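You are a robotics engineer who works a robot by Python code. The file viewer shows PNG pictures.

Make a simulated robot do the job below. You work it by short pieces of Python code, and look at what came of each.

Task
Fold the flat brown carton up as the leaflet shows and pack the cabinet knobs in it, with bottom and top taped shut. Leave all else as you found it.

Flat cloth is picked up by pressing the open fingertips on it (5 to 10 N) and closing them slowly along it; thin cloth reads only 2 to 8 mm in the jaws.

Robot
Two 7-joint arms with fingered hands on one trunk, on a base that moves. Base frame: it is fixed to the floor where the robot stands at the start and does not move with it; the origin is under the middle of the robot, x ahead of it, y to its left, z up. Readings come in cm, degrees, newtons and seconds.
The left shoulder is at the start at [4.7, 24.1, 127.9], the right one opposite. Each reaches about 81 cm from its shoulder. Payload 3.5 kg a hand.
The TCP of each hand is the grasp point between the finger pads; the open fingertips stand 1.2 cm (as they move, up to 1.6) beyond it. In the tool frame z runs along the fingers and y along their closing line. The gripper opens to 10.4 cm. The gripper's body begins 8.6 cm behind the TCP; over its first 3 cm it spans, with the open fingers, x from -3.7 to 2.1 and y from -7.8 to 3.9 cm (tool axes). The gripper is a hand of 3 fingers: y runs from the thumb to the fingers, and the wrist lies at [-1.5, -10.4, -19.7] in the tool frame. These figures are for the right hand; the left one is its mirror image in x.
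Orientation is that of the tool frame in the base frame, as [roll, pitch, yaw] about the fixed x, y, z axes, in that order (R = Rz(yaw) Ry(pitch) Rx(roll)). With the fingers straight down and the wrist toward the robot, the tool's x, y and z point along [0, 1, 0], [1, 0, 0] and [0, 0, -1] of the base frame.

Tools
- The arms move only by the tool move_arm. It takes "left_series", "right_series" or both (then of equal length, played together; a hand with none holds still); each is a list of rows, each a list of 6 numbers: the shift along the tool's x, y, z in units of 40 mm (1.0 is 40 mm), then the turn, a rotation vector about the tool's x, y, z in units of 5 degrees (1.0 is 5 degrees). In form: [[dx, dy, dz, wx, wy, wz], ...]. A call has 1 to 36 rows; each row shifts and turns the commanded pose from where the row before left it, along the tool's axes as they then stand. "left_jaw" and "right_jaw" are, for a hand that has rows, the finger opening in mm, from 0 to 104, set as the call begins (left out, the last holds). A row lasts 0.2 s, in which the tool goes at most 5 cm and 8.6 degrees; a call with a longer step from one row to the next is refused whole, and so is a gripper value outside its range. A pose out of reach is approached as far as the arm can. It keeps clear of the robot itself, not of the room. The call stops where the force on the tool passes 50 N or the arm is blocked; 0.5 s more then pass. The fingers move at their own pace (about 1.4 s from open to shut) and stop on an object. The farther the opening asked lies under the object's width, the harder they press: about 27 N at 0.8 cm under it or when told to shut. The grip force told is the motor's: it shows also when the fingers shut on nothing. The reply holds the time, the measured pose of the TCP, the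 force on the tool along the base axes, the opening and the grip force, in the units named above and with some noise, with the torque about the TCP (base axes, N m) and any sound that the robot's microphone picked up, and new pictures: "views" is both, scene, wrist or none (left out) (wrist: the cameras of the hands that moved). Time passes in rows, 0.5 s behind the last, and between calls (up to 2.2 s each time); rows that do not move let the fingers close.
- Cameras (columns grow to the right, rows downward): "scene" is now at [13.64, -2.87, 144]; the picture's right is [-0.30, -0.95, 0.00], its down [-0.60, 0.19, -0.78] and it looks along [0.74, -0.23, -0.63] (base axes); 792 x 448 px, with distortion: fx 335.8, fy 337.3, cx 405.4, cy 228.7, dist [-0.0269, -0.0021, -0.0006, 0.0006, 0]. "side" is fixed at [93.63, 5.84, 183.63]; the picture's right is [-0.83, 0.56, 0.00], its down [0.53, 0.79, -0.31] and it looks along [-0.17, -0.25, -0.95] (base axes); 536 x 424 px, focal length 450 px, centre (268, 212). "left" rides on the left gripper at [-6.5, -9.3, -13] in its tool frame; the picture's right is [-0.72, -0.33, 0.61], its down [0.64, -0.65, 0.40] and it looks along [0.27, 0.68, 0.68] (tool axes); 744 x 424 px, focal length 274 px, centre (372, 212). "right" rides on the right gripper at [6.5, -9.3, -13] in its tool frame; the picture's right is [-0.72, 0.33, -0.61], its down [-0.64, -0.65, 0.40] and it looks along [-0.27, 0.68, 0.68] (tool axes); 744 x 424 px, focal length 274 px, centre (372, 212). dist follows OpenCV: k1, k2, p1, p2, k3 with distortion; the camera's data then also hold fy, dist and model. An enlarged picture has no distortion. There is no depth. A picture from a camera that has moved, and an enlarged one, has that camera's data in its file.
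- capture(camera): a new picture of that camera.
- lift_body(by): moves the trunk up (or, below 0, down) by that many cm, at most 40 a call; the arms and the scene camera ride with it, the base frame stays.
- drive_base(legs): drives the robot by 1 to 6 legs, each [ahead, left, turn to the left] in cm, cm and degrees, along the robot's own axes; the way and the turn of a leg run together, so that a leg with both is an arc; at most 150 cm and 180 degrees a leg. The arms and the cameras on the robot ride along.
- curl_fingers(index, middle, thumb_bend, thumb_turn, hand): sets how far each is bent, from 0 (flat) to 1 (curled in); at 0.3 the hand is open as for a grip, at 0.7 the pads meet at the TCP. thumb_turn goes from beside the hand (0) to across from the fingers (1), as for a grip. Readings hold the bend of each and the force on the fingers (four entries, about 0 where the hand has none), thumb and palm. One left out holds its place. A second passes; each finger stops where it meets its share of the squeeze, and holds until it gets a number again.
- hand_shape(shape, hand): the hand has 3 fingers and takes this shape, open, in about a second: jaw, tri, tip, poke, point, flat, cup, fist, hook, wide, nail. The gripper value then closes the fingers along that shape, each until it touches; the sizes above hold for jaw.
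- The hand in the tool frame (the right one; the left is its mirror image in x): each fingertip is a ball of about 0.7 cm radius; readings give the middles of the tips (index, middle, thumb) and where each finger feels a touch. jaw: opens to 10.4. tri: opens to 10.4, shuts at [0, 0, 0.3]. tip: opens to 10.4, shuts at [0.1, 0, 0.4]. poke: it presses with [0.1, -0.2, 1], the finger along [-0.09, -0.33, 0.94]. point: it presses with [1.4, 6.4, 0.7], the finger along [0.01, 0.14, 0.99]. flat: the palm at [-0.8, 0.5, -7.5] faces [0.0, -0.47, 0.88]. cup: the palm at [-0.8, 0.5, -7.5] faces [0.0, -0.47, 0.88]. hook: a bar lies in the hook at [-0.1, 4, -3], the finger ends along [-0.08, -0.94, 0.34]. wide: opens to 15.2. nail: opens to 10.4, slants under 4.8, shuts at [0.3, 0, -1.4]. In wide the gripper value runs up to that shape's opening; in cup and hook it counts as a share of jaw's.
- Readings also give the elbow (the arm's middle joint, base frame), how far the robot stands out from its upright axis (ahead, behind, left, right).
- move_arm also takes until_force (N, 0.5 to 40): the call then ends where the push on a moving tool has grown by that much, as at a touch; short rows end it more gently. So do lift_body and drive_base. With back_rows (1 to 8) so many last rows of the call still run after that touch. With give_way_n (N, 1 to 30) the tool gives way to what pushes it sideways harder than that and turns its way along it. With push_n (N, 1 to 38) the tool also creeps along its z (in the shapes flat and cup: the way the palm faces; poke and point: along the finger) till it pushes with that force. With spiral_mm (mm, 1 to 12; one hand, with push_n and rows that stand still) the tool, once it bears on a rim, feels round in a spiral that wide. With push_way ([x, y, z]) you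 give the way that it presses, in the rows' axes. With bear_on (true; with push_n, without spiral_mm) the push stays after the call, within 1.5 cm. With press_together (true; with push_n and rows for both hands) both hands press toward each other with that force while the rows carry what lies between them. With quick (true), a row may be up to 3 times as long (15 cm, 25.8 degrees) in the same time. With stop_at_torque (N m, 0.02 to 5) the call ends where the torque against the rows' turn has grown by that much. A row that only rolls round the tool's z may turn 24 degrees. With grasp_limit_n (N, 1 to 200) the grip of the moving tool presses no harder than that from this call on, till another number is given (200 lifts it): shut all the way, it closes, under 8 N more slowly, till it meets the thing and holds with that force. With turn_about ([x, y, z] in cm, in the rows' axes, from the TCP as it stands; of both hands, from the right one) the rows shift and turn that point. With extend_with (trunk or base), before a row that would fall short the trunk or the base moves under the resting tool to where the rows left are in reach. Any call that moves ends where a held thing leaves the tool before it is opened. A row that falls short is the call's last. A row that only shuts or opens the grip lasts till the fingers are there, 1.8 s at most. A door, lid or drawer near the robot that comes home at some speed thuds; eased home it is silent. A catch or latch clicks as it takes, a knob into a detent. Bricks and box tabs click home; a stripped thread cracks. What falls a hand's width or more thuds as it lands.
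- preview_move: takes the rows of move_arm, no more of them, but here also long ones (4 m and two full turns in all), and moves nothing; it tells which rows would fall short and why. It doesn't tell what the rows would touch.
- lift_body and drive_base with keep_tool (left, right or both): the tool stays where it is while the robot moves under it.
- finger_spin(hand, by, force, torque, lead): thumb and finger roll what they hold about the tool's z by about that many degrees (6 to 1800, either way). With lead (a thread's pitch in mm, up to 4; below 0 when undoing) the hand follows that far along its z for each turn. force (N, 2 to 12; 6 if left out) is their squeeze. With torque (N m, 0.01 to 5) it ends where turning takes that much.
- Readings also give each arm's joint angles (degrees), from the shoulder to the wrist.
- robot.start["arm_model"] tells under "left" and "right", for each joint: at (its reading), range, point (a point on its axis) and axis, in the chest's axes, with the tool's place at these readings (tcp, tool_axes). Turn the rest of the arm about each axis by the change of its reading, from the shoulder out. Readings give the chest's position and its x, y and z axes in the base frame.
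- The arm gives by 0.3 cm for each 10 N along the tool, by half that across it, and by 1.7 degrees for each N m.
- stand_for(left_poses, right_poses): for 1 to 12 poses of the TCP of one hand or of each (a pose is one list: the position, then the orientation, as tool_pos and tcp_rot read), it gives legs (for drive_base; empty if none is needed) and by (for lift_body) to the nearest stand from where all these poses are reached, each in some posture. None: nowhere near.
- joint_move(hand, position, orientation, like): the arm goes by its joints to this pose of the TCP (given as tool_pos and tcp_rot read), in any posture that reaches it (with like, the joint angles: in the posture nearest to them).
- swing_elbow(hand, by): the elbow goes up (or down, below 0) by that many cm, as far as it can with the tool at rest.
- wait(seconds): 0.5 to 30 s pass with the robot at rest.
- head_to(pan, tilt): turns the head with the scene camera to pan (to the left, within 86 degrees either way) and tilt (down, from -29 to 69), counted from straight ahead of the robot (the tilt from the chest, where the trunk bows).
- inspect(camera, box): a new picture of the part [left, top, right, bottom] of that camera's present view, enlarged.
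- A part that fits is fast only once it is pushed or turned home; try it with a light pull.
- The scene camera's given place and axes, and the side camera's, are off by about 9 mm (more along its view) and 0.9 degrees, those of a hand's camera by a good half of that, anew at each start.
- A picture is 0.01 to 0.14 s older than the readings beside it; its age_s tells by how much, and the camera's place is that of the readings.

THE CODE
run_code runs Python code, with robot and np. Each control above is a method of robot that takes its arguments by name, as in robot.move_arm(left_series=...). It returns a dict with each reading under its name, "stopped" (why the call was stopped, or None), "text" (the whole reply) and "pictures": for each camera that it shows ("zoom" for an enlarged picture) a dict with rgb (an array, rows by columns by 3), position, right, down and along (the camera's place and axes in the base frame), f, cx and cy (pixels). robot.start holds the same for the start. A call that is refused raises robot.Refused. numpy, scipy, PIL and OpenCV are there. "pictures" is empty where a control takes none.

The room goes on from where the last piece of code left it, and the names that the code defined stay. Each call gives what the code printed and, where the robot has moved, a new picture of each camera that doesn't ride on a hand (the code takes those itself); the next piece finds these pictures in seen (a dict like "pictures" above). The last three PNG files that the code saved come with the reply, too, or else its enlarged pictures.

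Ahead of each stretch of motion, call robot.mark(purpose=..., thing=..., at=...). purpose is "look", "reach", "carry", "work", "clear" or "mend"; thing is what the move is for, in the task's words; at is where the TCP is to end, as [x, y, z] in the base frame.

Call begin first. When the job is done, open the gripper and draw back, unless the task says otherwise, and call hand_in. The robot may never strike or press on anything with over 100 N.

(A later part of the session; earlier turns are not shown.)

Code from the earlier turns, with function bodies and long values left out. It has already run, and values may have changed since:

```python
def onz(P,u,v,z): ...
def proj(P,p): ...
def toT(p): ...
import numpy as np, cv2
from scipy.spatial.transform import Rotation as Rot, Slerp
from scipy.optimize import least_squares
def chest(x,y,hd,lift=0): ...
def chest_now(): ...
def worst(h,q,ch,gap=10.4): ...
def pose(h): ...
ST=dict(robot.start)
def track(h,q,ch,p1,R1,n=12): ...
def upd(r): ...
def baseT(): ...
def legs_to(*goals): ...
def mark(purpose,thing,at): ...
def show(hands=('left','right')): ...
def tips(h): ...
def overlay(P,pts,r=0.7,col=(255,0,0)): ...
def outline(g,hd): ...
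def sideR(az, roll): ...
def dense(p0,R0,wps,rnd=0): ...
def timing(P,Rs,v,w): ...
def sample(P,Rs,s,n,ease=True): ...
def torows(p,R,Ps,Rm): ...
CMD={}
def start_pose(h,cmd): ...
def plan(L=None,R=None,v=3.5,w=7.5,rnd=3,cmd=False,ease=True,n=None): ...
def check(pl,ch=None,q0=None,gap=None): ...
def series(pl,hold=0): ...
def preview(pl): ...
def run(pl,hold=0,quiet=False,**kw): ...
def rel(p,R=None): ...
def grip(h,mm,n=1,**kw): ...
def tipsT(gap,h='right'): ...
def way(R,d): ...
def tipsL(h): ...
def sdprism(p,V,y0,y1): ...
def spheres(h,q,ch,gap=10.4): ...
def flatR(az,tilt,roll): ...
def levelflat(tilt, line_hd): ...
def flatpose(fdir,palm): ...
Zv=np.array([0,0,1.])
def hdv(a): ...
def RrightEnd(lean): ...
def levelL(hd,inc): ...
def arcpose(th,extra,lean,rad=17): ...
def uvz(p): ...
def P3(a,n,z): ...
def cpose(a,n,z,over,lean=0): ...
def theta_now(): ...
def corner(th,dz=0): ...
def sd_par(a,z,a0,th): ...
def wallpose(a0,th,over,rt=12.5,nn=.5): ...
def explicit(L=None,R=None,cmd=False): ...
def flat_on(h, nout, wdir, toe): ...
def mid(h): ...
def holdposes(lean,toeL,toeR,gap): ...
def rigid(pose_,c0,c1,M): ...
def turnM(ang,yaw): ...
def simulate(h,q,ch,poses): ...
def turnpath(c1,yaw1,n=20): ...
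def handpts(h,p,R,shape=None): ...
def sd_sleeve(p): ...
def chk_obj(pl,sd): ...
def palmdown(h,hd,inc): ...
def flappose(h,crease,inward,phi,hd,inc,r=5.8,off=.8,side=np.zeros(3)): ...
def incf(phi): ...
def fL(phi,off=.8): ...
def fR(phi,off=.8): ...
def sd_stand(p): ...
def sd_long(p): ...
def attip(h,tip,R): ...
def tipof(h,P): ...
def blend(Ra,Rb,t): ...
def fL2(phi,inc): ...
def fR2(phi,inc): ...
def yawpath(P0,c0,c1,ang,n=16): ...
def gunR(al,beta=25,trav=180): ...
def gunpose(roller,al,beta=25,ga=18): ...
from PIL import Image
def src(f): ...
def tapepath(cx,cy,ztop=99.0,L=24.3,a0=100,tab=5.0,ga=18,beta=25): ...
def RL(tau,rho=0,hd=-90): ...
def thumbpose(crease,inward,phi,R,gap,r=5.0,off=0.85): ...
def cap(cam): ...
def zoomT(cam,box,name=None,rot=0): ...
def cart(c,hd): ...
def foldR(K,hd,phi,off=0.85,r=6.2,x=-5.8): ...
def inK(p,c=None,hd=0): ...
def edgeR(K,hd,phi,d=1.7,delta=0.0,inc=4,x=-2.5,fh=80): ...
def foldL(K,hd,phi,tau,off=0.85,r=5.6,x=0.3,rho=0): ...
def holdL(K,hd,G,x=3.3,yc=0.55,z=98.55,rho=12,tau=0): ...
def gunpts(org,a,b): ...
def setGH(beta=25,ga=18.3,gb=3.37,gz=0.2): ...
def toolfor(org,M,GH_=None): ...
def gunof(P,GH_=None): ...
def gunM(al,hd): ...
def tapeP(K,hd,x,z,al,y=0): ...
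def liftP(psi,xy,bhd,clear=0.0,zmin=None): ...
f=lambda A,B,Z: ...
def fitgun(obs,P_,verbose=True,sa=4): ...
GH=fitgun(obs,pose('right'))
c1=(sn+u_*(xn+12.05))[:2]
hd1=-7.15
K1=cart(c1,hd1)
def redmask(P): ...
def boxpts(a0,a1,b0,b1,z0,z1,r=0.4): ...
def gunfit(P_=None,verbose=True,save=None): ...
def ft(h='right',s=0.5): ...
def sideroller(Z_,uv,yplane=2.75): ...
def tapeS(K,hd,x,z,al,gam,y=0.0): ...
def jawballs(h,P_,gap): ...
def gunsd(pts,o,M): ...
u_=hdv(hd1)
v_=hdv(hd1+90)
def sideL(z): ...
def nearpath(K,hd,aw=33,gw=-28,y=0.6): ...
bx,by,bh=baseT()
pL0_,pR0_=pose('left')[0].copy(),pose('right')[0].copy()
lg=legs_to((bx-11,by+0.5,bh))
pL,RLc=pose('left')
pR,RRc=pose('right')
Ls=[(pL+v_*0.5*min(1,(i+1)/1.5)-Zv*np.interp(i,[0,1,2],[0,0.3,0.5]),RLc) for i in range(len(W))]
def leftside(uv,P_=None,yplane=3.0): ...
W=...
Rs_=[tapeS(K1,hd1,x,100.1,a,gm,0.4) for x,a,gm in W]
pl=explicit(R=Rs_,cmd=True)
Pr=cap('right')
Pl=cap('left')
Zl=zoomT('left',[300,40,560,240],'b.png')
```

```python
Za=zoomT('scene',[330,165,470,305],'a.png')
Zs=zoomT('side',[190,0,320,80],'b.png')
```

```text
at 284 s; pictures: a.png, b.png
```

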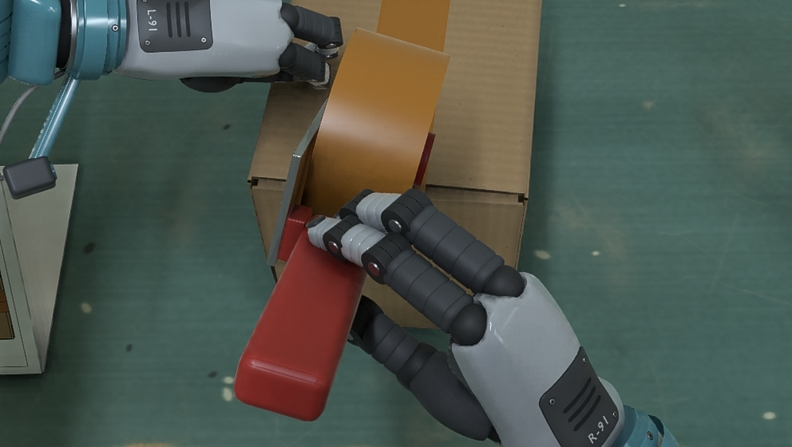

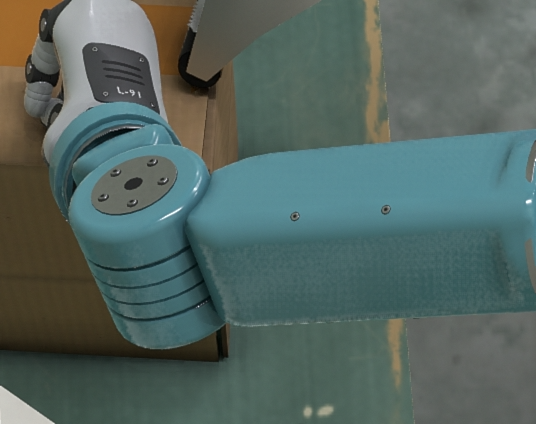

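```python
def fitgun(obs,P_,verbose=True):
    o0,M0=setGH(); g0=np.array([18.3,3.37,0.2])
    def mk(x):
        Mt=Rot.from_rotvec(np.radians(x[3:6])).as_matrix()@M0
        return (x[:3]-Mt@g0,Mt)
    def res(x):
        o,M=gunof(P_,mk(x)); r=list((x[:3]-[-0.3,0,0])/np.array([0.5,0.25,0.4]))+list(x[3:6]/np.array([12,12,30]))
        for Pc,uv,g_,sg in obs:
            p=o+M@np.array(g_); e=(proj(Pc,p)[0]-np.array(uv))*((p-Pc['position'])@Pc['along'])/Pc['f']; r+=list(e/sg)
        return np.array(r)
    s=least_squares(res,np.zeros(6)); g=mk(s.x); o,M=gunof(P_,g)
    if verbose:
        print('fit',np.round(s.x,2),'res',np.round(res(s.x)[6:],1))
        print('roller',inK(o,c1,hd1),'alpha',round(np.degrees(np.arctan2(M[2,0],-M[:,0]@u_)),1),'zg in K',np.round([M[:,2]@u_,M[:,2]@v_,M[2,2]],2))
    return g
obs=[(Zl,(353,183),(0,0,2.8),0.2),(Zs,(200,66),(0,0,2.9),0.4),
     (Pr,(302,79),(28.85,2.5,1.7),0.2),(Pr,(342,65),(28.85,2.5,-1.1),0.2),(Pr,(315,284),(17.5,1.9,3.0),0.25),(Pr,(439,374),(10.2,5.95,-3.3),0.4),
     (Za,(243,360),(28.85,4.25,1.7),0.3),(Za,(326,381),(28.85,4.25,-1.1),0.3),(Za,(271,263),(17.5,1.9,3.0),0.3),(Za,(297,155),(17.3,8.2,3.0),0.4)]
GN=fitgun(obs,pose('right'))
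print(np.round(GN[1],2),np.round(GN[0],2), np.round(np.degrees(Rot.from_matrix(GN[1]@GH[1].T).as_rotvec()),1))
```

```text
fit [ 0.13 -0.09 -0.03  4.27  4.95 26.28] res [-0.9 -1.   0.7  0.9 -0.7  0.4  0.1  0.  -0.6  0.7  0.9  0.2  0.8  0.   0.3 -0.3  0.1  0.2 -0.3 -2.2]
roller [-12.2, 1.2, 100.3] alpha 33.5 zg in K [0.07 0.99 0.12]
[[ 0.77 -0.44  0.47]
 [ 0.43  0.89  0.14]
 [-0.48  0.09  0.87]] [-12.53 -10.92   8.27] [ 3.2 -1.3 20.7]
at 284 s; pictures: none, as the robot has not moved
```

```python
def tapeN(x,z,al,de,y=0.3,hd=None):
    Rzd=Rot.from_rotvec([0,0,np.radians(de)]).as_matrix()
    return toolfor(K1(x,y,z),gunM(al,(hd1+1.5) if hd is None else hd),(Rzd@GN[0],Rzd@GN[1]))
pR,RRc=pose('right'); offR=CMD['right'][0]-pR; print(np.round(offR,2))
W=[(-12.35,100.1,33,0,0.9),(-12.7,99.7,32.5,0,0.5),(-13.1,99.15,32,1,0.3),(-13.25,98.5,31,3,0.3),(-13.25,97.9,30.5,6,0.3),(-13.25,97.4,30,8,0.3),(-13.25,97.1,30,9,0.3)]
Rs_=[tapeN(*w) for w in W]
Rs_[0]=(Rs_[0][0],blend(RRc,Rs_[0][1],0.5))
Rs_=[(p+offR,R) for p,R in Rs_]
print([np.round(p-CMD['right'][0],1).tolist() for p,R in Rs_])
pl=explicit(R=Rs_,cmd=True); check(pl,gap=2); preview(pl)
mark('work','tape',Rs_[-1][0])
r=run(pl,hold=2); show(['left'])
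print(ST['right_fingertips'],ST['right_bend'],inK(pose('right')[0],c1,hd1),np.round(toT(np.array(ST['right_mean force'])),2))
Pr=cap('right'); Image.fromarray(Pr['rgb']).save('a.png')
Zl=zoomT('left',[340,10,600,210],'b.png')
Za=zoomT('scene',[330,175,470,315],'c.png')
```

```text
[-0.03 -0.15  0.06]
[[-0.3, 0.0, -0.3], [-0.8, -0.3, -0.8], [-1.4, -0.5, -1.5], [-1.7, -0.4, -2.4], [-1.8, -0.4, -3.1], [-1.9, -0.4, -3.7], [-1.9, -0.4, -4.0]]
right 7 rows; ik err 0.0 worst ('table', 20.0, 'wrist', 6) q [-14.  20. -30. 100. -19.  46.  21.] elbow [ 34.6 -58.9 111.8]
every row is in reach
right fingertips at the last pose, as now bent (base frame): [[44.0, -51.5, 110.7], [44.4, -52.9, 110.3], [43.3, -51.6, 107.7]]
t 286.4 stopped: None base [ 32.8 -25.8   7.3] chest z 140.34
right p [ 64.14 -23.07 109.24] z [ 0.54  0.82 -0.16] y [-0.04  0.22  0.97] F [ 0.6  0.5 -3.6] M [-0.05  0.26 -0.05] gap 1.52 grip 26.6
   q [-14.  20. -30. 100. -20.  46.  22.] elbow [ 34.6 -58.7 111.6] ff [11.9, 10.9, 0.0, 0.1, 26.4, 0.0] ('table', 20.2, 'wrist')
  > right joints allow a turn about the tool's z of: [60.0, -160.0]
  > heard: snap
  > left_touch: [[-0.8, 0.4, 0.65], -, -]
  > right_touch: [[0.63, 0.86, 0.35], [-1.12, 1.11, 0.32], [-0.47, -1.25, 0.31]]
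t 286.4 stopped: None base [ 32.8 -25.8   7.3] chest z 140.34
left p [ 88.11 -19.13 100.04] z [ 0.43 -0.43 -0.79] y [-0.11 -0.9   0.43] F [-1.8  0.7 10.3] M [-0.07  0.06 -0.02] gap 0.01 grip 14.7
   q [  53.    8.  -58.   32.  125.  -55. -127.] elbow [ 56.6   2.7 122.6] ff [17.1, 0.0, 0.0, 0.0, 0.0, 0.0] ('leaf', 3.8, 'wrist')
  > right joints allow a turn about the tool's z of: [60.0, -160.0]
  > heard: snap
  > left_touch: [[-0.8, 0.4, 0.65], -, -]
  > right_touch: [[0.63, 0.86, 0.35], [-1.12, 1.11, 0.32], [-0.47, -1.25, 0.31]]
[[0.72, 1.27, 0.46], [-0.99, 1.46, 0.39], [-0.58, -1.56, 0.21]] [0.66, 0.63, 0.62, 1.0] [-27.3, -0.1, 109.2] [ 0.19 -0.13 -3.9 ]
at 286 s; pictures: scene, side, a.png, b.png, c.png
```

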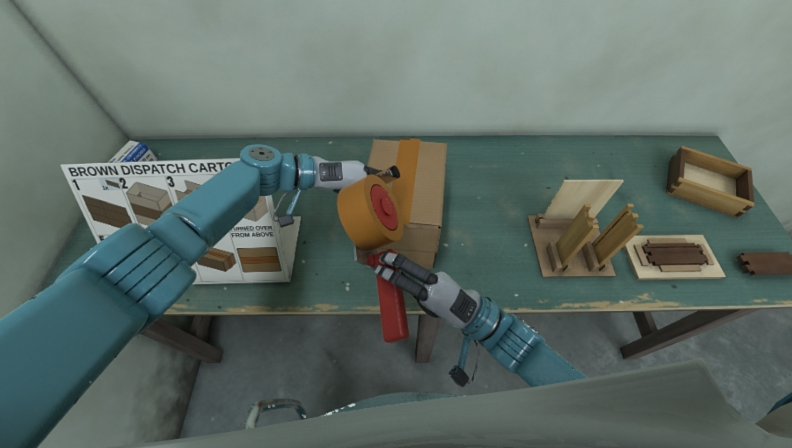

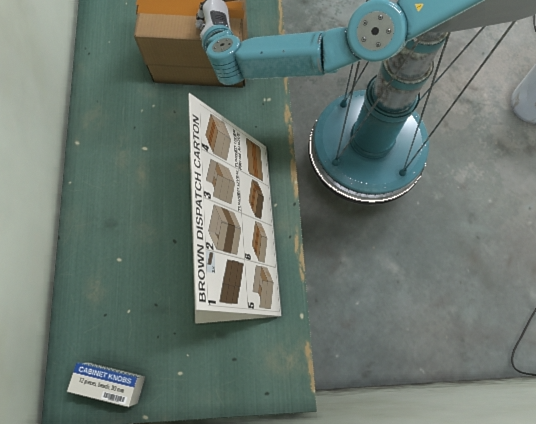

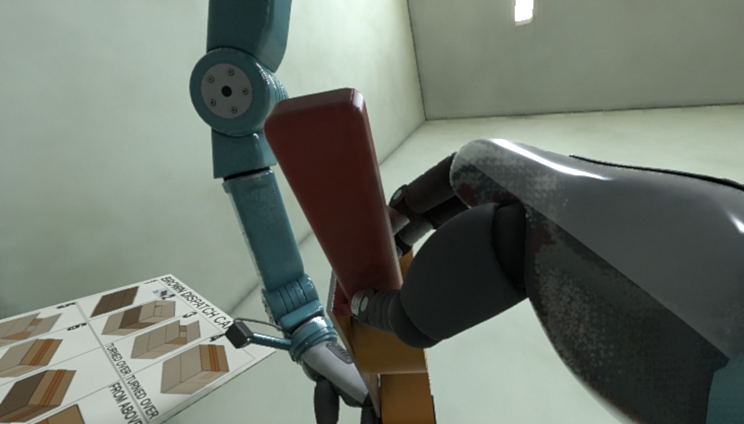

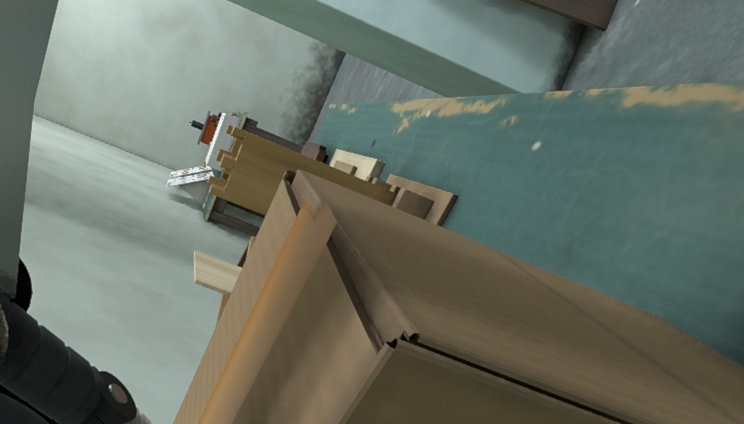

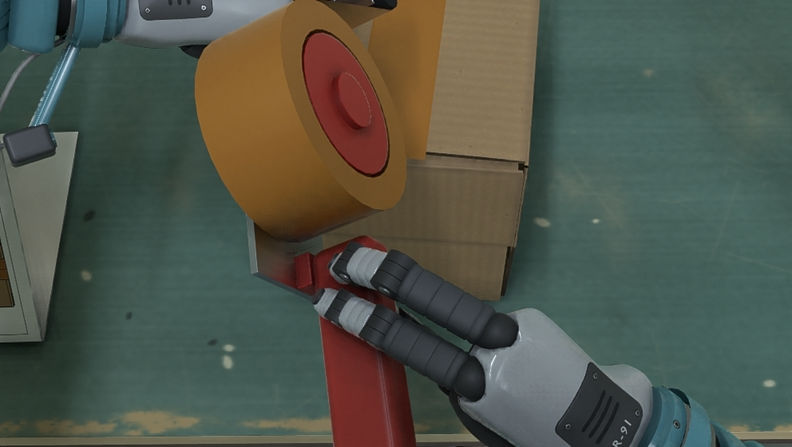

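```python
Za=zoomT('scene',[310,155,470,355],'a.png')
Zr_=zoomT('right',[230,70,480,424],'b.png')
Pl=cap('left'); Image.fromarray(Pl['rgb']).save('c.png')
```

```text
at 286 s; pictures: a.png, b.png, c.png
```

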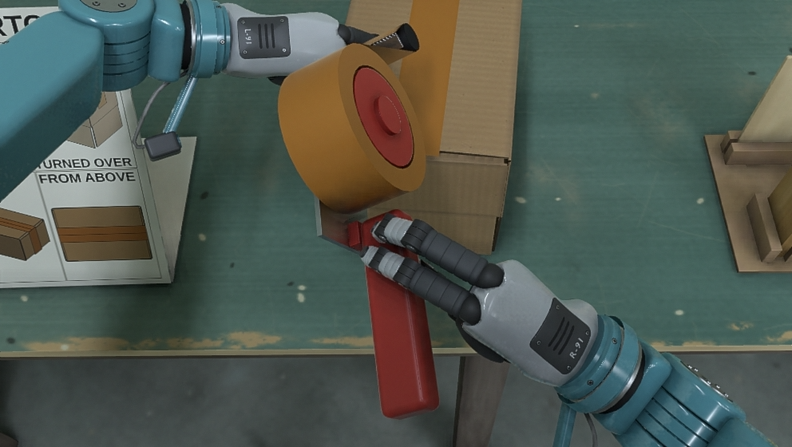

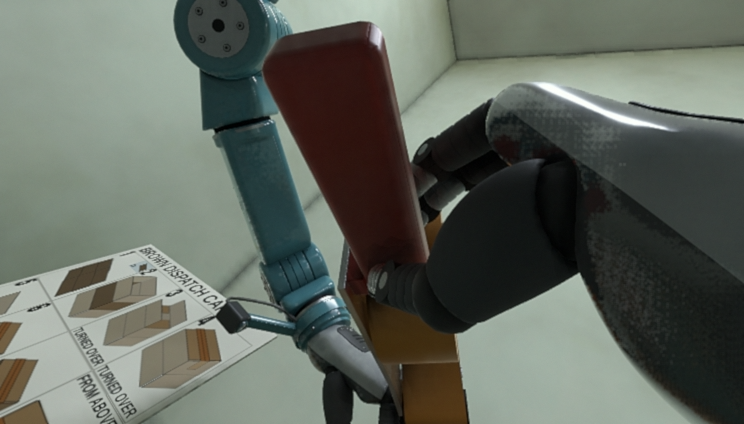

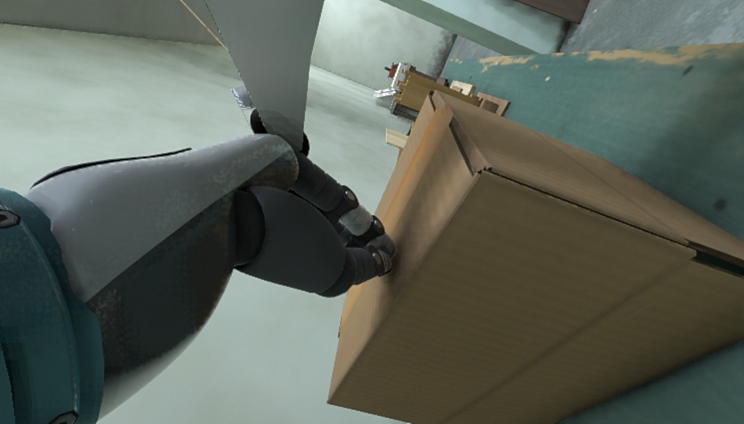

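```python
obs=[(Za,(408,38),(0,0,-2.8),0.4),(Za,(388,114),(10.2,5.95,-3.3),0.3),(Za,(318,236),(17.5,1.9,3.0),0.5) ,(Za,(410,412),(29,3.37,0.3),0.4),
     (Zr_,(268,60),(28.85,2.5,1.7),0.2),(Zr_,(372,36),(28.85,2.5,-1.1),0.2),(Zr_,(338,289),(17.5,1.9,3.0),0.25)]
GN=fitgun(obs[:2]+obs[3:],pose('right'))
o,M=gunof(pose('right'),GN)
print(np.round(GN[1],2),np.round(GN[0],2), np.round(np.degrees(Rot.from_matrix(GN[1]@GH[1].T).as_rotvec()),1))
f=lambda A,B,Z: o+M@np.array([A,B,Z])
pts=np.array([f(A,B,Z) for A in (16.4,29) for B in (2.37,4.37) for Z in (-1.2,1.8)]+[f(10.2,5.95,-3.3),f(0,0,-2.8),f(0,0,2.8),f(17.5,1.9,3.0),f(17.3,8.2,3.0)])
overlay(Za,pts,r=0.2,col=(0,255,255)).save('a.png'); overlay(Pl,pts,r=0.2,col=(0,255,255)).save('c.png')
BL,rl=jawballs('left',pose('left'),0); print('gun-left',np.round((gunsd(BL,o,M)-rl).min(),1))
```

```text
fit [ -0.31   0.11   0.24  15.79  15.61 -14.18] res [ 0.2 -0.   0.3 -0.3  0.4  0.7 -0.2 -0.3  0.2  0.4 -0.4  0.1]
roller [-8.7, 3.3, 107.8] alpha -3.7 zg in K [-0.2   0.8  -0.56]
[[ 0.75  0.28  0.6 ]
 [-0.06  0.93 -0.36]
 [-0.66  0.23  0.71]] [-15.06  -1.92  11.4 ] [ 12.   10.7 -20. ]
gun-left -0.9
at 286 s; pictures: a.png, c.png
```

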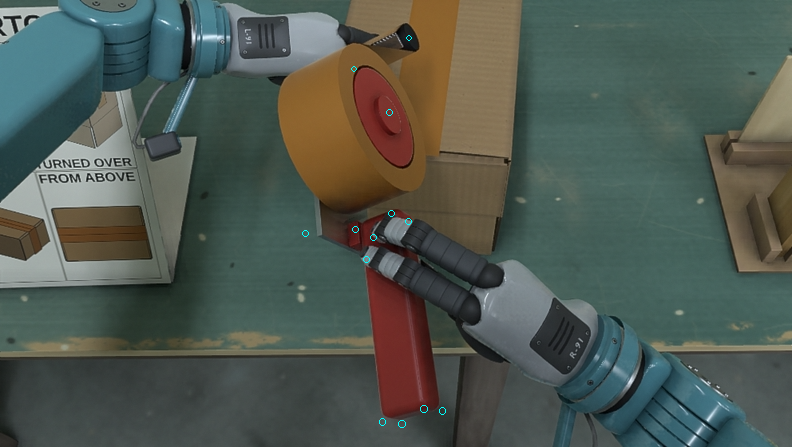

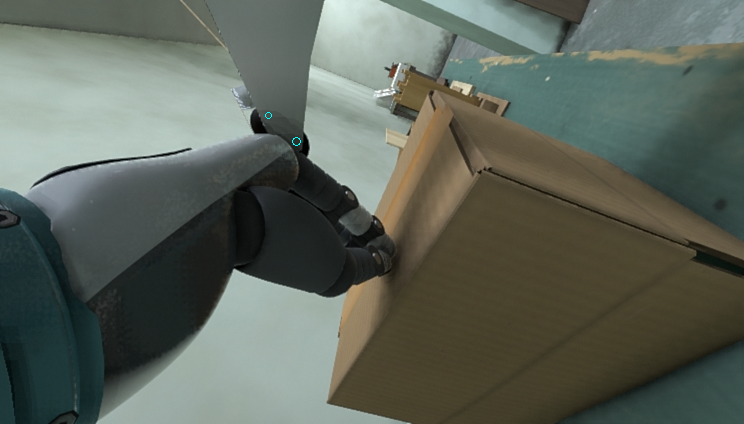

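```python
def tapeG(K,hd,x,z,al,gam,y=0.3,G_=None):
    G_=G_ or GN
    Rzd=Rot.from_rotvec([0,0,np.radians(-gam)]).as_matrix()
    return toolfor(K(x,y,z),gunM(al,hd),(Rzd@G_[0],Rzd@G_[1]))
def wallpath():
    W=[(-10.3,102,0,0),(-10.3,100.05,0,4),(-10.3,100.05,0,12),(-11.2,100.05,-12,12),(-12.0,100,-22,12),(-12.8,99.5,-30,10),(-13.25,98.5,-34,8),(-13.25,96,-34,8),(-13.25,93.3,-34,8)]
    return [tapeG(K1,hd1,*w) for w in W]
ps=wallpath()
for P_ in (ps[0],ps[2],ps[-1]): print(np.round(P_[0],1),'wrist',np.round(P_[0]+P_[1]@np.array([-1.5,-10.4,-19.7]),1),'cam',np.round(P_[0]+P_[1]@np.array([6.5,-9.3,-13]),1),'z',np.round(P_[1][:,2],2))
print('handle end',np.round(K1(-13.25,0.3,93.3)+gunM(-34,hd1)@np.array([29,3.37,0]),1))
qR=np.array(ST['right_joint angles']); qL=np.array(ST['left_joint angles'])
bx,by,bh=baseT()
for dx,dy,lift in ((0,0,-4),(-4,0,-4),(-6,0,-4),(-6,0,-8),(-6,0,-12),(-8,0,-8),(-6,5,-8),(-6,10,-8),(-4,10,-8)):
    ch=chest(bx+dx,by+dy,bh,lift)
    q,e=track('right',qR,chest_now(),*pose('right'))[:2]; q,e=track('right',q,ch,*ps[0],n=25)[:2]; q2,e2=track('left',qL,ch,*pose('left'),n=20)[:2]
    out=simulate('right',q,ch,ps)
    P_=ps[-1]; cam=P_[0]+P_[1]@np.array([6.5,-9.3,-13]); wr=P_[0]+P_[1]@np.array([-1.5,-10.4,-19.7]); he_=K1(-13.25,0.3,93.3)+gunM(-34,hd1)@np.array([29,3.37,0])
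    d=lambda p_: round(float(np.hypot(p_[0]-bx-dx,p_[1]-by-dy)),1)
    print(dx,dy,lift,'L',round(e2,2),np.round(q2)[3],worst('left',q2,ch,0),'R',round(e,2),np.round(out[0]),out[1],'dist',d(cam),d(wr),d(he_))
```

```text
[ 62.6 -22.2 105.3] wrist [ 48.8 -31.8  90.6] cam [ 48.4 -22.5  95.4] z [0.74 0.63 0.23]
[ 62.6 -22.2 103.3] wrist [ 47.3 -30.3  89.2] cam [ 47.3 -21.8  95.4] z [0.74 0.63 0.23]
[ 61.  -22.   85.6] wrist [ 56.5 -31.9  66.1] cam [ 53.4 -22.7  70.1] z [0.5  0.66 0.56]
handle end [ 52.4 -21.2  79.9]
0 0 -4 L 0.0 76.0 ('leaf', 3.8, 'wrist') R 0.0 [ 12.  -4. -47.  25.   0. 115.  -5.] {'step': 20, 'margin': 0, 'err': 5.68, 'min6': 57, 'worst': ('table', 6.1, 'wrist')} dist 20.8 24.5 20.1
-4 0 -4 L 0.01 60.0 ('leaf', 3.8, 'wrist') R 0.01 [ 16.  -5. -43.  21.  -0. 115.  -1.] {'step': 24, 'margin': 0, 'err': 4.81, 'min6': 54, 'worst': ('table', 6.5, 'wrist')} dist 24.7 28.3 24.1
-6 0 -4 L 0.01 50.0 ('leaf', 3.8, 'wrist') R 0.01 [ 19.  -6. -41.  19.  -0. 115.   1.] {'step': 27, 'margin': 0, 'err': 5.0, 'min6': 52, 'worst': ('table', 6.7, 'wrist')} dist 26.7 30.3 26.0
-6 0 -8 L 0.0 54.0 ('leaf', 3.8, 'wrist') R 0.0 [ 18.  -5. -41.  25.   0. 115.   2.] {'step': 21, 'margin': 0, 'err': 2.72, 'min6': 45, 'worst': ('table', 5.8, 'wrist')} dist 26.7 30.3 26.0
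-6 0 -12 L 0.0 57.0 ('leaf', 3.8, 'wrist') R 0.0 [ 17.  -4. -40.  34.  -0. 115.   2.] {'step': 20, 'margin': 0, 'err': 0.11, 'min6': 36, 'worst': ('table', 5.8, 'wrist')} dist 26.7 30.3 26.0
-8 0 -8 L 0.0 42.0 ('leaf', 3.8, 'wrist') R 0.01 [ 21.  -6. -39.  22.  -0. 115.   3.] {'step': 21, 'margin': 0, 'err': 3.0, 'min6': 43, 'worst': ('table', 5.8, 'wrist')} dist 28.7 32.3 28.0
-6 5 -8 L 0.0 53.0 ('leaf', 3.8, 'wrist') R 0.0 [ 16.   4. -51.  31.  13. 115.   3.] {'step': 21, 'margin': 0, 'err': 3.85, 'min6': 45, 'worst': ('table', 5.8, 'wrist')} dist 26.6 31.7 25.6
-6 10 -8 L 0.0 50.0 ('leaf', 3.8, 'wrist') R 0.0 [ 13.  11. -50.  37.  16. 115.   6.] {'step': 21, 'margin': 0, 'err': 3.98, 'min6': 46, 'worst': ('table', 5.8, 'wrist')} dist 27.4 33.8 26.2
-4 10 -8 L 0.0 60.0 ('leaf', 3.8, 'wrist') R 0.0 [  9.  11. -47.  40.  12. 115.   5.] {'step': 21, 'margin': 0, 'err': 4.0, 'min6': 48, 'worst': ('table', 5.8, 'wrist')} dist 25.5 32.0 24.2
at 286 s; pictures: none, as the robot has not moved
```

```python
pR,RRc=CMD['right']
H_=tapeG(K1,hd1,-10.2,100.9,30,0,y=0.3)
WP=[(pR-u_*2.0-v_*2.0+Zv*0.3,RRc),H_]
pl=plan(R=WP,cmd=True,v=1.8,w=5.5,rnd=1); check(pl,gap=2)
BL,rl=jawballs('left',pose('left'),0)
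for P_ in zip(pl['right'][2],pl['right'][3]):
    o,M=gunof(P_,GN); print(inK(P_[0],c1,hd1),inK(o,c1,hd1),round((gunsd(BL,o,M)-rl).min(),1),'low end z',round(o[2]-abs(M[2,2])*2.8-1.17,1))
preview(pl)
```

```text
right 12 rows; ik err 0.0 worst ('table', 20.5, 'wrist', 0) q [-32. -10. -24. 107.  -1.  34.  20.] elbow [ 23.8 -44.8 114.2]
[-27.9, -0.7, 109.4] [-9.3, 2.7, 108.0] -0.1 low end z 105.2
[-29.1, -1.9, 109.6] [-10.5, 1.4, 108.1] 1.7 low end z 105.4
[-28.8, -1.7, 110.0] [-10.2, 0.9, 107.4] 1.9 low end z 104.8
[-28.3, -1.5, 110.4] [-9.8, 0.5, 106.6] 1.9 low end z 104.2
[-27.8, -1.2, 110.7] [-9.6, 0.3, 105.8] 1.8 low end z 103.6
[-27.4, -0.9, 111.1] [-9.4, 0.0, 105.0] 1.7 low end z 102.9
[-26.9, -0.7, 111.5] [-9.3, -0.1, 104.2] 1.8 low end z 102.3
[-26.4, -0.4, 111.8] [-9.4, -0.2, 103.4] 2.0 low end z 101.7
[-25.9, -0.1, 112.2] [-9.5, -0.1, 102.6] 2.3 low end z 101.1
[-25.5, 0.1, 112.6] [-9.7, -0.0, 101.9] 2.3 low end z 100.5
[-25.0, 0.4, 112.9] [-10.0, 0.2, 101.2] 2.3 low end z 100.0
[-24.7, 0.6, 113.1] [-10.2, 0.3, 100.9] 2.4 low end z 99.7
every row is in reach
right fingertips at the last pose, as now bent (base frame): [[46.7, -53.5, 114.5], [46.8, -55.0, 113.6], [46.0, -52.8, 111.4]]
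at 286 s; pictures: scene, side
```

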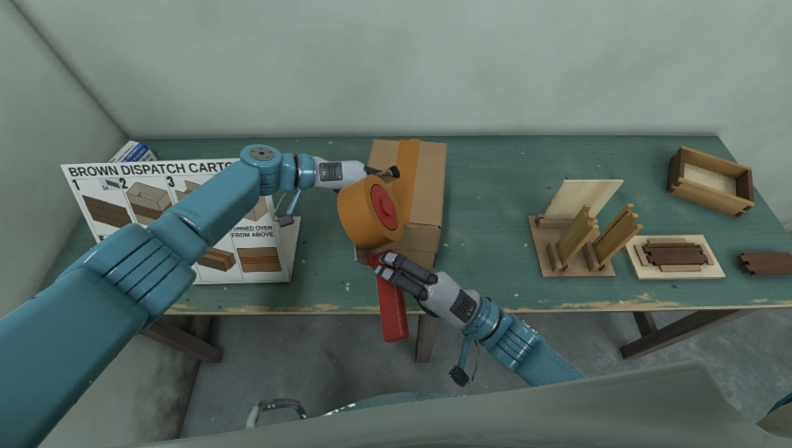

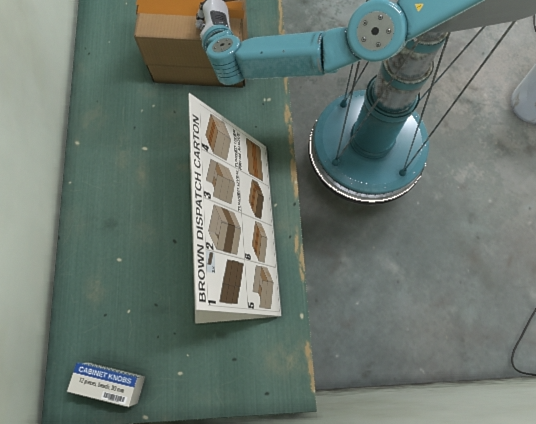

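```python
mark('mend','tape',H_[0])
r=run(pl,hold=2)
print(ST['right_fingertips'],ST['right_bend'],inK(pose('right')[0],c1,hd1),np.round(toT(np.array(ST['right_mean force'])),2))
Pr=cap('right'); Image.fromarray(Pr['rgb']).save('a.png')
Zl=zoomT('left',[300,40,560,240],'b.png')
Za=zoomT('scene',[330,165,470,305],'c.png')
```

```text
t 290.2 stopped: None base [ 32.8 -25.8   7.3] chest z 140.37
right p [ 66.81 -22.75 113.11] z [ 0.77  0.63 -0.12] y [ 0.46 -0.41  0.78] F [-0.6 -0.6 -0.3] M [-0.02 -0.06 -0.04] gap 1.48 grip 26.9
   q [-15.  13. -48. 107.  52.  48. -22.] elbow [ 32.6 -54.8 111.1] ff [11.6, 13.4, 0.0, 0.0, 26.0, 0.1] ('table', 27.6, 'wrist')
  > right joints allow a turn about the tool's z of: [10.0, -210.0]
  > left_touch: [[-0.82, 0.42, 0.79], -, -]
  > right_touch: [[0.53, 0.81, 0.36], [-1.1, 0.94, 0.29], [-0.36, -1.26, 0.31]]
[[0.66, 1.16, 0.25], [-1.22, 1.42, 0.35], [-0.46, -1.78, 0.14]] [0.67, 0.66, 0.62, 1.0] [-24.7, 0.5, 113.1] [ 0.3  -0.18 -1.35]
at 290 s; pictures: scene, side, a.png, b.png, c.png
```

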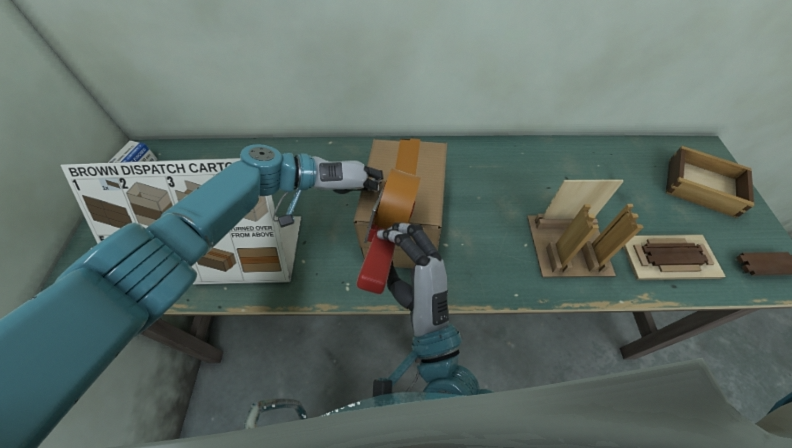

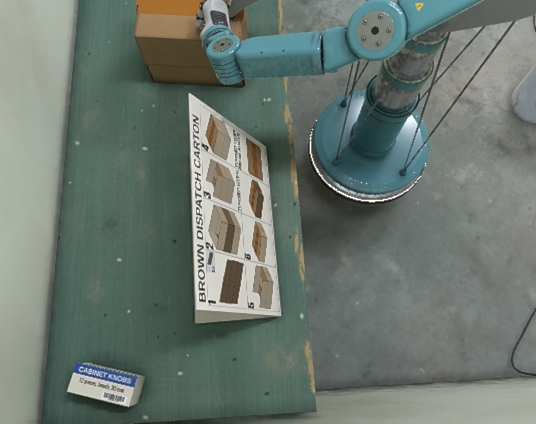

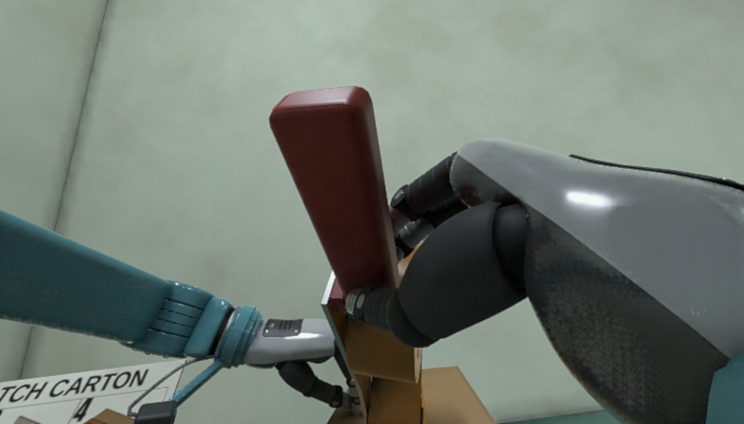

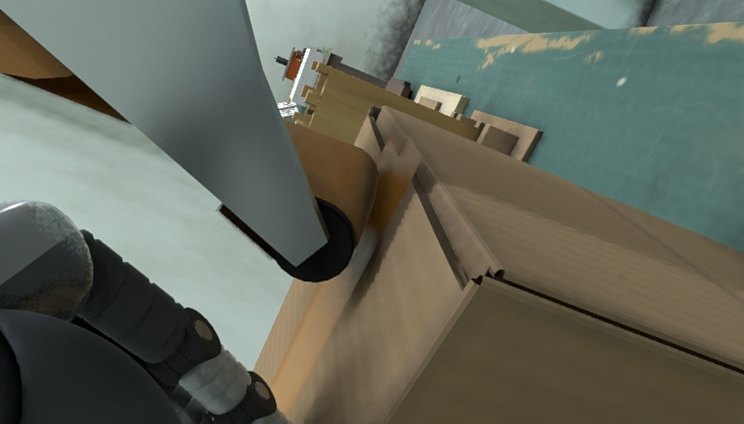

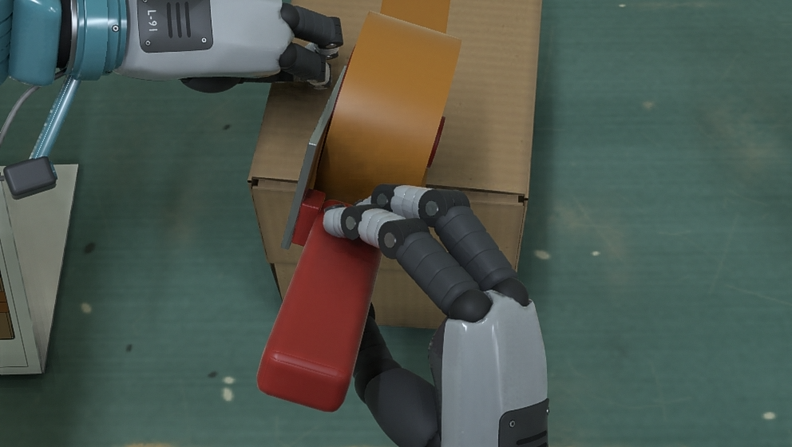

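```python
obs=[(Zl,(313,240),(0,0,2.8),0.2),(Pr,(271,112),(28.85,2.5,1.7),0.2),(Pr,(363,98),(28.85,2.5,-1.1),0.2),(Pr,(322,303),(17.5,1.9,3.0),0.25),
     (Za,(267,353),(28.85,4.25,1.7),0.3),(Za,(347,372),(28.85,4.25,-1.1),0.3),(Za,(286,248),(17.5,1.9,3.0),0.3)]
GN=fitgun(obs,pose('right'))
pR,RRc=CMD['right']
Rs_=[(pR,RRc@Rot.from_rotvec([0,0,np.radians(-t)]).as_matrix()) for t in (0,2,6,11,16,21,26,30)]
pl=explicit(R=Rs_,cmd=True); check(pl,gap=2); print(np.round(Rs_[-1][1],2))
mark('mend','tape',pR)
r=run(pl,grasp_limit_n=16,right_jaw=0)
print(ST['right_fingertips'],ST['right_bend'])
Pr=cap('right'); Image.fromarray(Pr['rgb']).save('a.png')
Zl=zoomT('left',[300,40,560,240],'b.png')
Za=zoomT('scene',[330,165,470,305],'c.png')
```

```text
fit [-0.46 -0.12  0.21  9.16 16.99 -8.12] res [-0.5 -1.   0.3 -0.3 -0.6  0.5  0.   0.5  0.6 -0.1  0.2 -0.4 -0.3 -0.1]
roller [-10.4, 1.3, 100.5] alpha 30.7 zg in K [0.05 0.99 0.14]
right 8 rows; ik err 0.0 worst ('table', 24.7, 'wrist', 7) q [ -9.  22. -50. 106.  39.  45. -29.] elbow [ 36.4 -59.1 111.7]
[[-0.61  0.19  0.77]
 [ 0.78 -0.03  0.62]
 [ 0.14  0.98 -0.13]]
t 292.3 stopped: None base [ 32.8 -25.8   7.3] chest z 140.36
right p [ 66.83 -22.77 113.06] z [ 0.77  0.63 -0.13] y [ 0.19 -0.03  0.98] F [-0.3 -0.2 -3.2] M [ 0.05  0.24 -0.01] gap 1.57 grip 16.1
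   q [ -9.  22. -50. 106.  40.  45. -29.] elbow [ 36.5 -59.2 111.4] ff [11.2, 3.9, 0.1, 0.0, 18.3, 0.1] ('table', 24.7, 'wrist')
  > right joints allow a turn about the tool's z of: [40.0, -180.0]
  > left_touch: [[-0.8, 0.33, 0.67], -, -]
  > right_touch: [[0.71, 1.24, 0.45], [-0.96, 0.7, 0.21], [0.34, -1.34, 0.42]]
[[0.45, 1.61, 0.39], [-1.2, 1.14, 0.18], [0.42, -1.65, 0.28]] [0.63, 0.68, 0.63, 0.99]
at 292 s; pictures: scene, side, a.png, b.png, c.png
```

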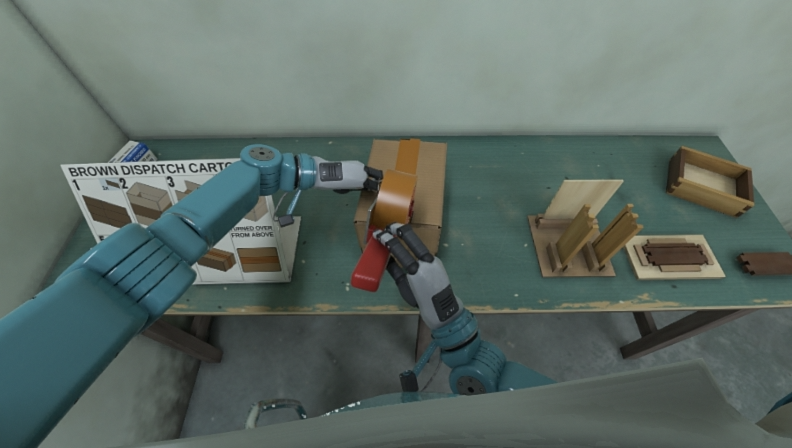

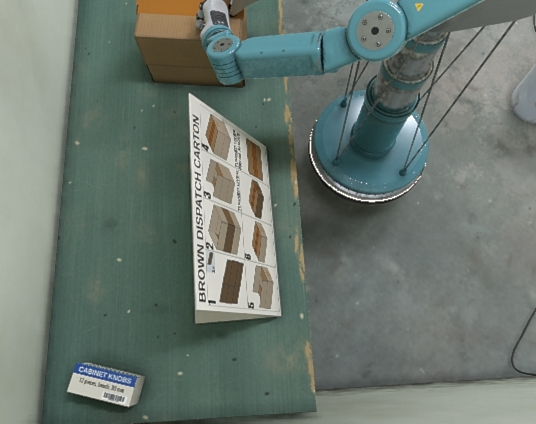

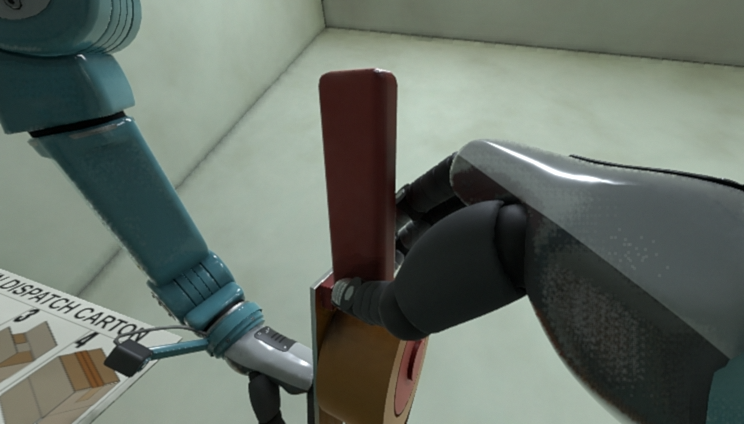

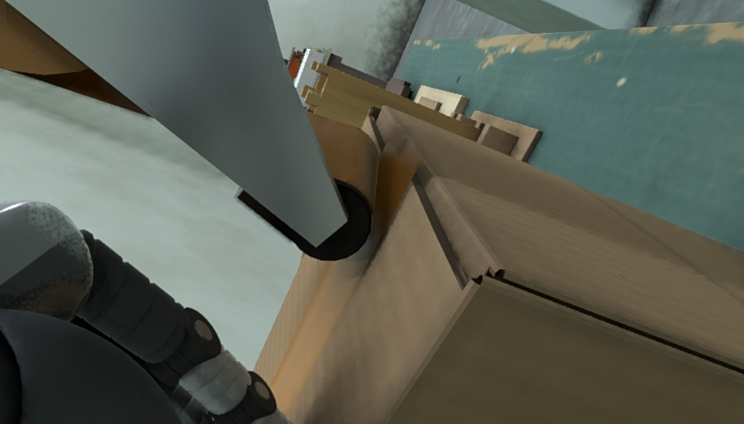

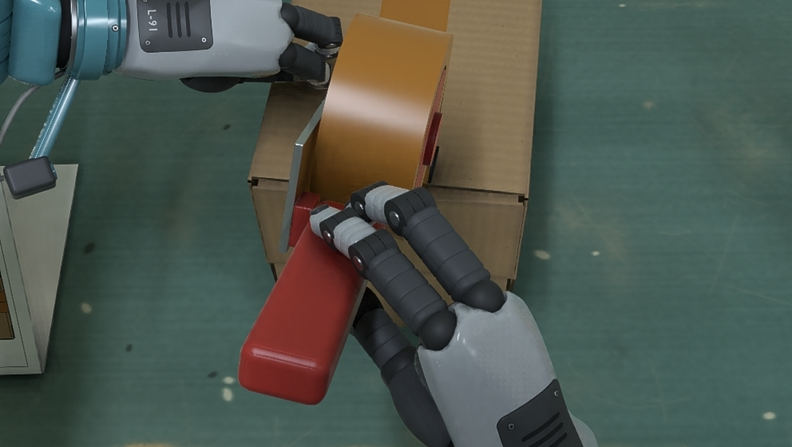

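```python
obs=[(Zl,(331,219),(0,0,2.8),0.2),(Pr,(320,80),(28.85,2.5,1.7),0.25),(Pr,(380,76),(28.85,2.5,-1.1),0.25),(Pr,(311,288),(17.5,1.9,3.0),0.25),
     (Za,(249,347),(28.85,4.25,1.7),0.3),(Za,(328,368),(28.85,4.25,-1.1),0.3),(Za,(283,252),(17.5,1.9,3.0),0.3)]
GN=fitgun(obs,pose('right'))
pR,RRc=CMD['right']
W=[(-10.6,100.3,31,0),(-11.2,100.8,29,0),(-12.4,101.0,27,0),(-13.8,100.8,25,0),(-15,100.0,23,0),(-15.3,98.9,21,0),(-15.2,98.1,20,0)]
Rs_=[(pR,RRc)]*2+[tapeG(K1,hd1+1.5,*w,y=0.5) for w in W]
Rs_[2]=(Rs_[2][0],blend(RRc,Rs_[2][1],0.5))
for P_ in Rs_[1:]: o,M=gunof(P_,GN); print(np.round(P_[0],1),inK(o,c1,hd1),'cam',np.round(P_[0]+P_[1]@np.array([6.5,-9.3,-13]),1))
pl=explicit(R=Rs_,cmd=True); check(pl,gap=2); preview(pl)
ext=explicit(R=Rs_+[tapeG(K1,hd1+1.5,-13.25,z,20,-d,y=0.5) for z,d in ((98,4),(98,10),(96,10),(93.5,10))],cmd=True); preview(ext); check(ext,gap=2)
P_=(ext['right'][2][-1],ext['right'][3][-1]); print('cam',np.round(P_[0]+P_[1]@np.array([6.5,-9.3,-13]),1),'wrist',np.round(P_[0]+P_[1]@np.array([-1.5,-10.4,-19.7]),1))
```

```text
fit [-0.1  -0.33  0.28  6.17 15.54 20.87] res [-0.4 -0.3  0.5 -0.5  0.1 -0.4  0.4  0.5 -0.  -0.1 -0.4 -0.4 -0.2 -0.4]
roller [-10.7, 0.3, 100.2] alpha 31.9 zg in K [0.1  0.99 0.1 ]
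[ 66.8 -22.7 113.1] [-10.8, 0.2, 100.2] cam [ 51.1 -25.5 106.6]
[ 66.7 -23.1 113. ] [-10.7, 0.2, 100.2] cam [ 51.2 -27.1 106.6]
[ 65.7 -23.  113. ] [-11.2, 0.5, 100.8] cam [ 50.7 -28.3 106.3]
[ 64.1 -22.8 112.7] [-12.4, 0.5, 101.0] cam [ 49.4 -28.1 105.5]
[ 62.3 -22.5 111.9] [-13.8, 0.5, 100.8] cam [ 47.8 -28.  104.3]
[ 60.8 -22.4 110.6] [-15.0, 0.5, 100.0] cam [ 46.6 -27.8 102.5]
[ 60.1 -22.3 108.9] [-15.3, 0.5, 98.9] cam [ 46.2 -27.8 100.3]
[ 60.  -22.3 107.9] [-15.2, 0.5, 98.1] cam [ 46.3 -27.8  99. ]
right 9 rows; ik err 0.0 worst ('table', 22.3, 'wrist', 8) q [ -7.  27. -59.  94.  26.  59. -27.] elbow [ 37.5 -60.9 112.3]
every row is in reach
right fingertips at the last pose, as now bent (base frame): [[40.8, -48.8, 109.4], [41.0, -50.5, 109.0], [40.6, -49.2, 106.1]]
every row is in reach
right fingertips at the last pose, as now bent (base frame): [[42.3, -49.7, 104.7], [42.5, -51.5, 104.6], [42.2, -50.7, 101.5]]
right 13 rows; ik err 0.0 worst ('table', 17.3, 'wrist', 12) q [ -1.  25. -61.  81.  21.  64. -26.] elbow [ 40.2 -59.6 111.9]
cam [ 49.4 -29.3  93.6] wrist [ 50.3 -39.7  95. ]
at 292 s; pictures: scene, side
```

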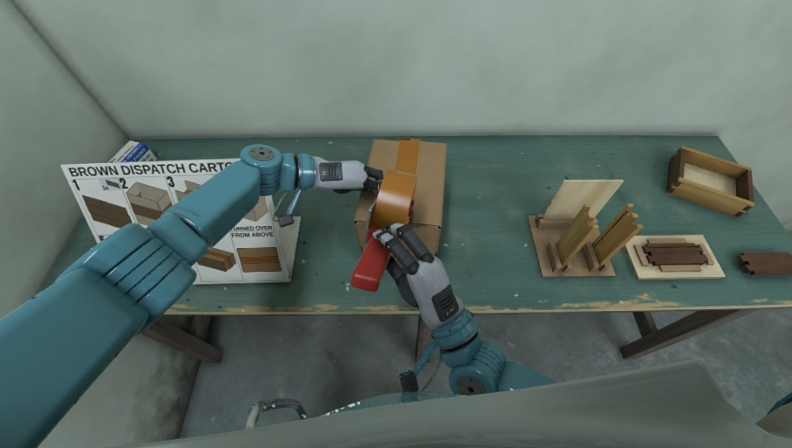

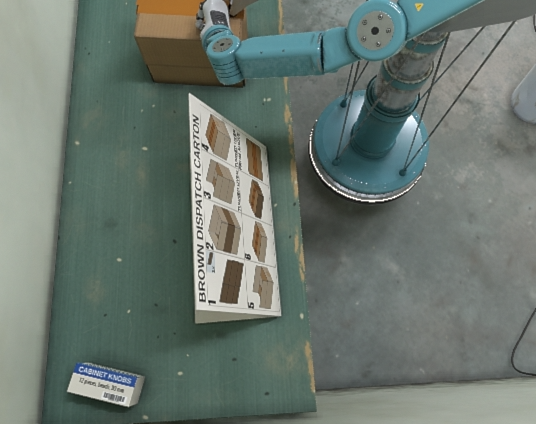

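```python
W=[(-10.6,100.3,31,0),(-11.2,100.8,30,0),(-12.3,101.0,28,0),(-13.5,100.8,26,0),(-14.4,100.0,24,0),(-14.7,98.9,23,0),(-14.7,98.1,22,0)]
Rs_=[(pR,RRc)]*3+[tapeG(K1,hd1+1.5,*w,y=0.5) for w in W]
Rs_[3]=(Rs_[3][0],blend(RRc,Rs_[3][1],0.5))
pl=explicit(R=Rs_,cmd=True)
mark('mend','tape',Rs_[-1][0])
r=run(pl,grasp_limit_n=200,right_jaw=0,hold=2)
print(ST['right_fingertips'],ST['right_bend'],np.round(toT(np.array(ST['right_mean force'])),2))
Pr=cap('right'); Image.fromarray(Pr['rgb']).save('a.png')
Zl=zoomT('left',[340,10,600,210],'b.png')
Za=zoomT('scene',[330,185,470,325],'c.png')
```

```text
t 294.8 stopped: None base [ 32.8 -25.8   7.3] chest z 140.36
right p [ 60.72 -22.32 108.33] z [ 0.71  0.7  -0.09] y [0.03 0.1  0.99] F [-0.1  0.4 -3.7] M [-0.04  0.3   0.02] gap 1.41 grip 27.2
   q [ -7.  27. -58.  97.  27.  56. -26.] elbow [ 37.4 -61.3 112.4] ff [15.9, 10.7, 0.0, 0.0, 30.5, 0.0] ('table', 22.7, 'wrist')
  > right joints allow a turn about the tool's z of: [40.0, -150.0]
  > left_touch: [[-0.77, 0.37, 0.71], -, -]
  > right_touch: [[0.47, 1.26, 0.35], [-1.0, 0.88, 0.29], [-0.07, -1.18, 0.27]]
[[0.42, 1.49, 0.45], [-1.09, 1.27, 0.36], [-0.09, -1.64, 0.21]] [0.63, 0.65, 0.62, 1.0] [-0.15 -0.03 -4.24]
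at 295 s; pictures: scene, side, a.png, b.png, c.png
```

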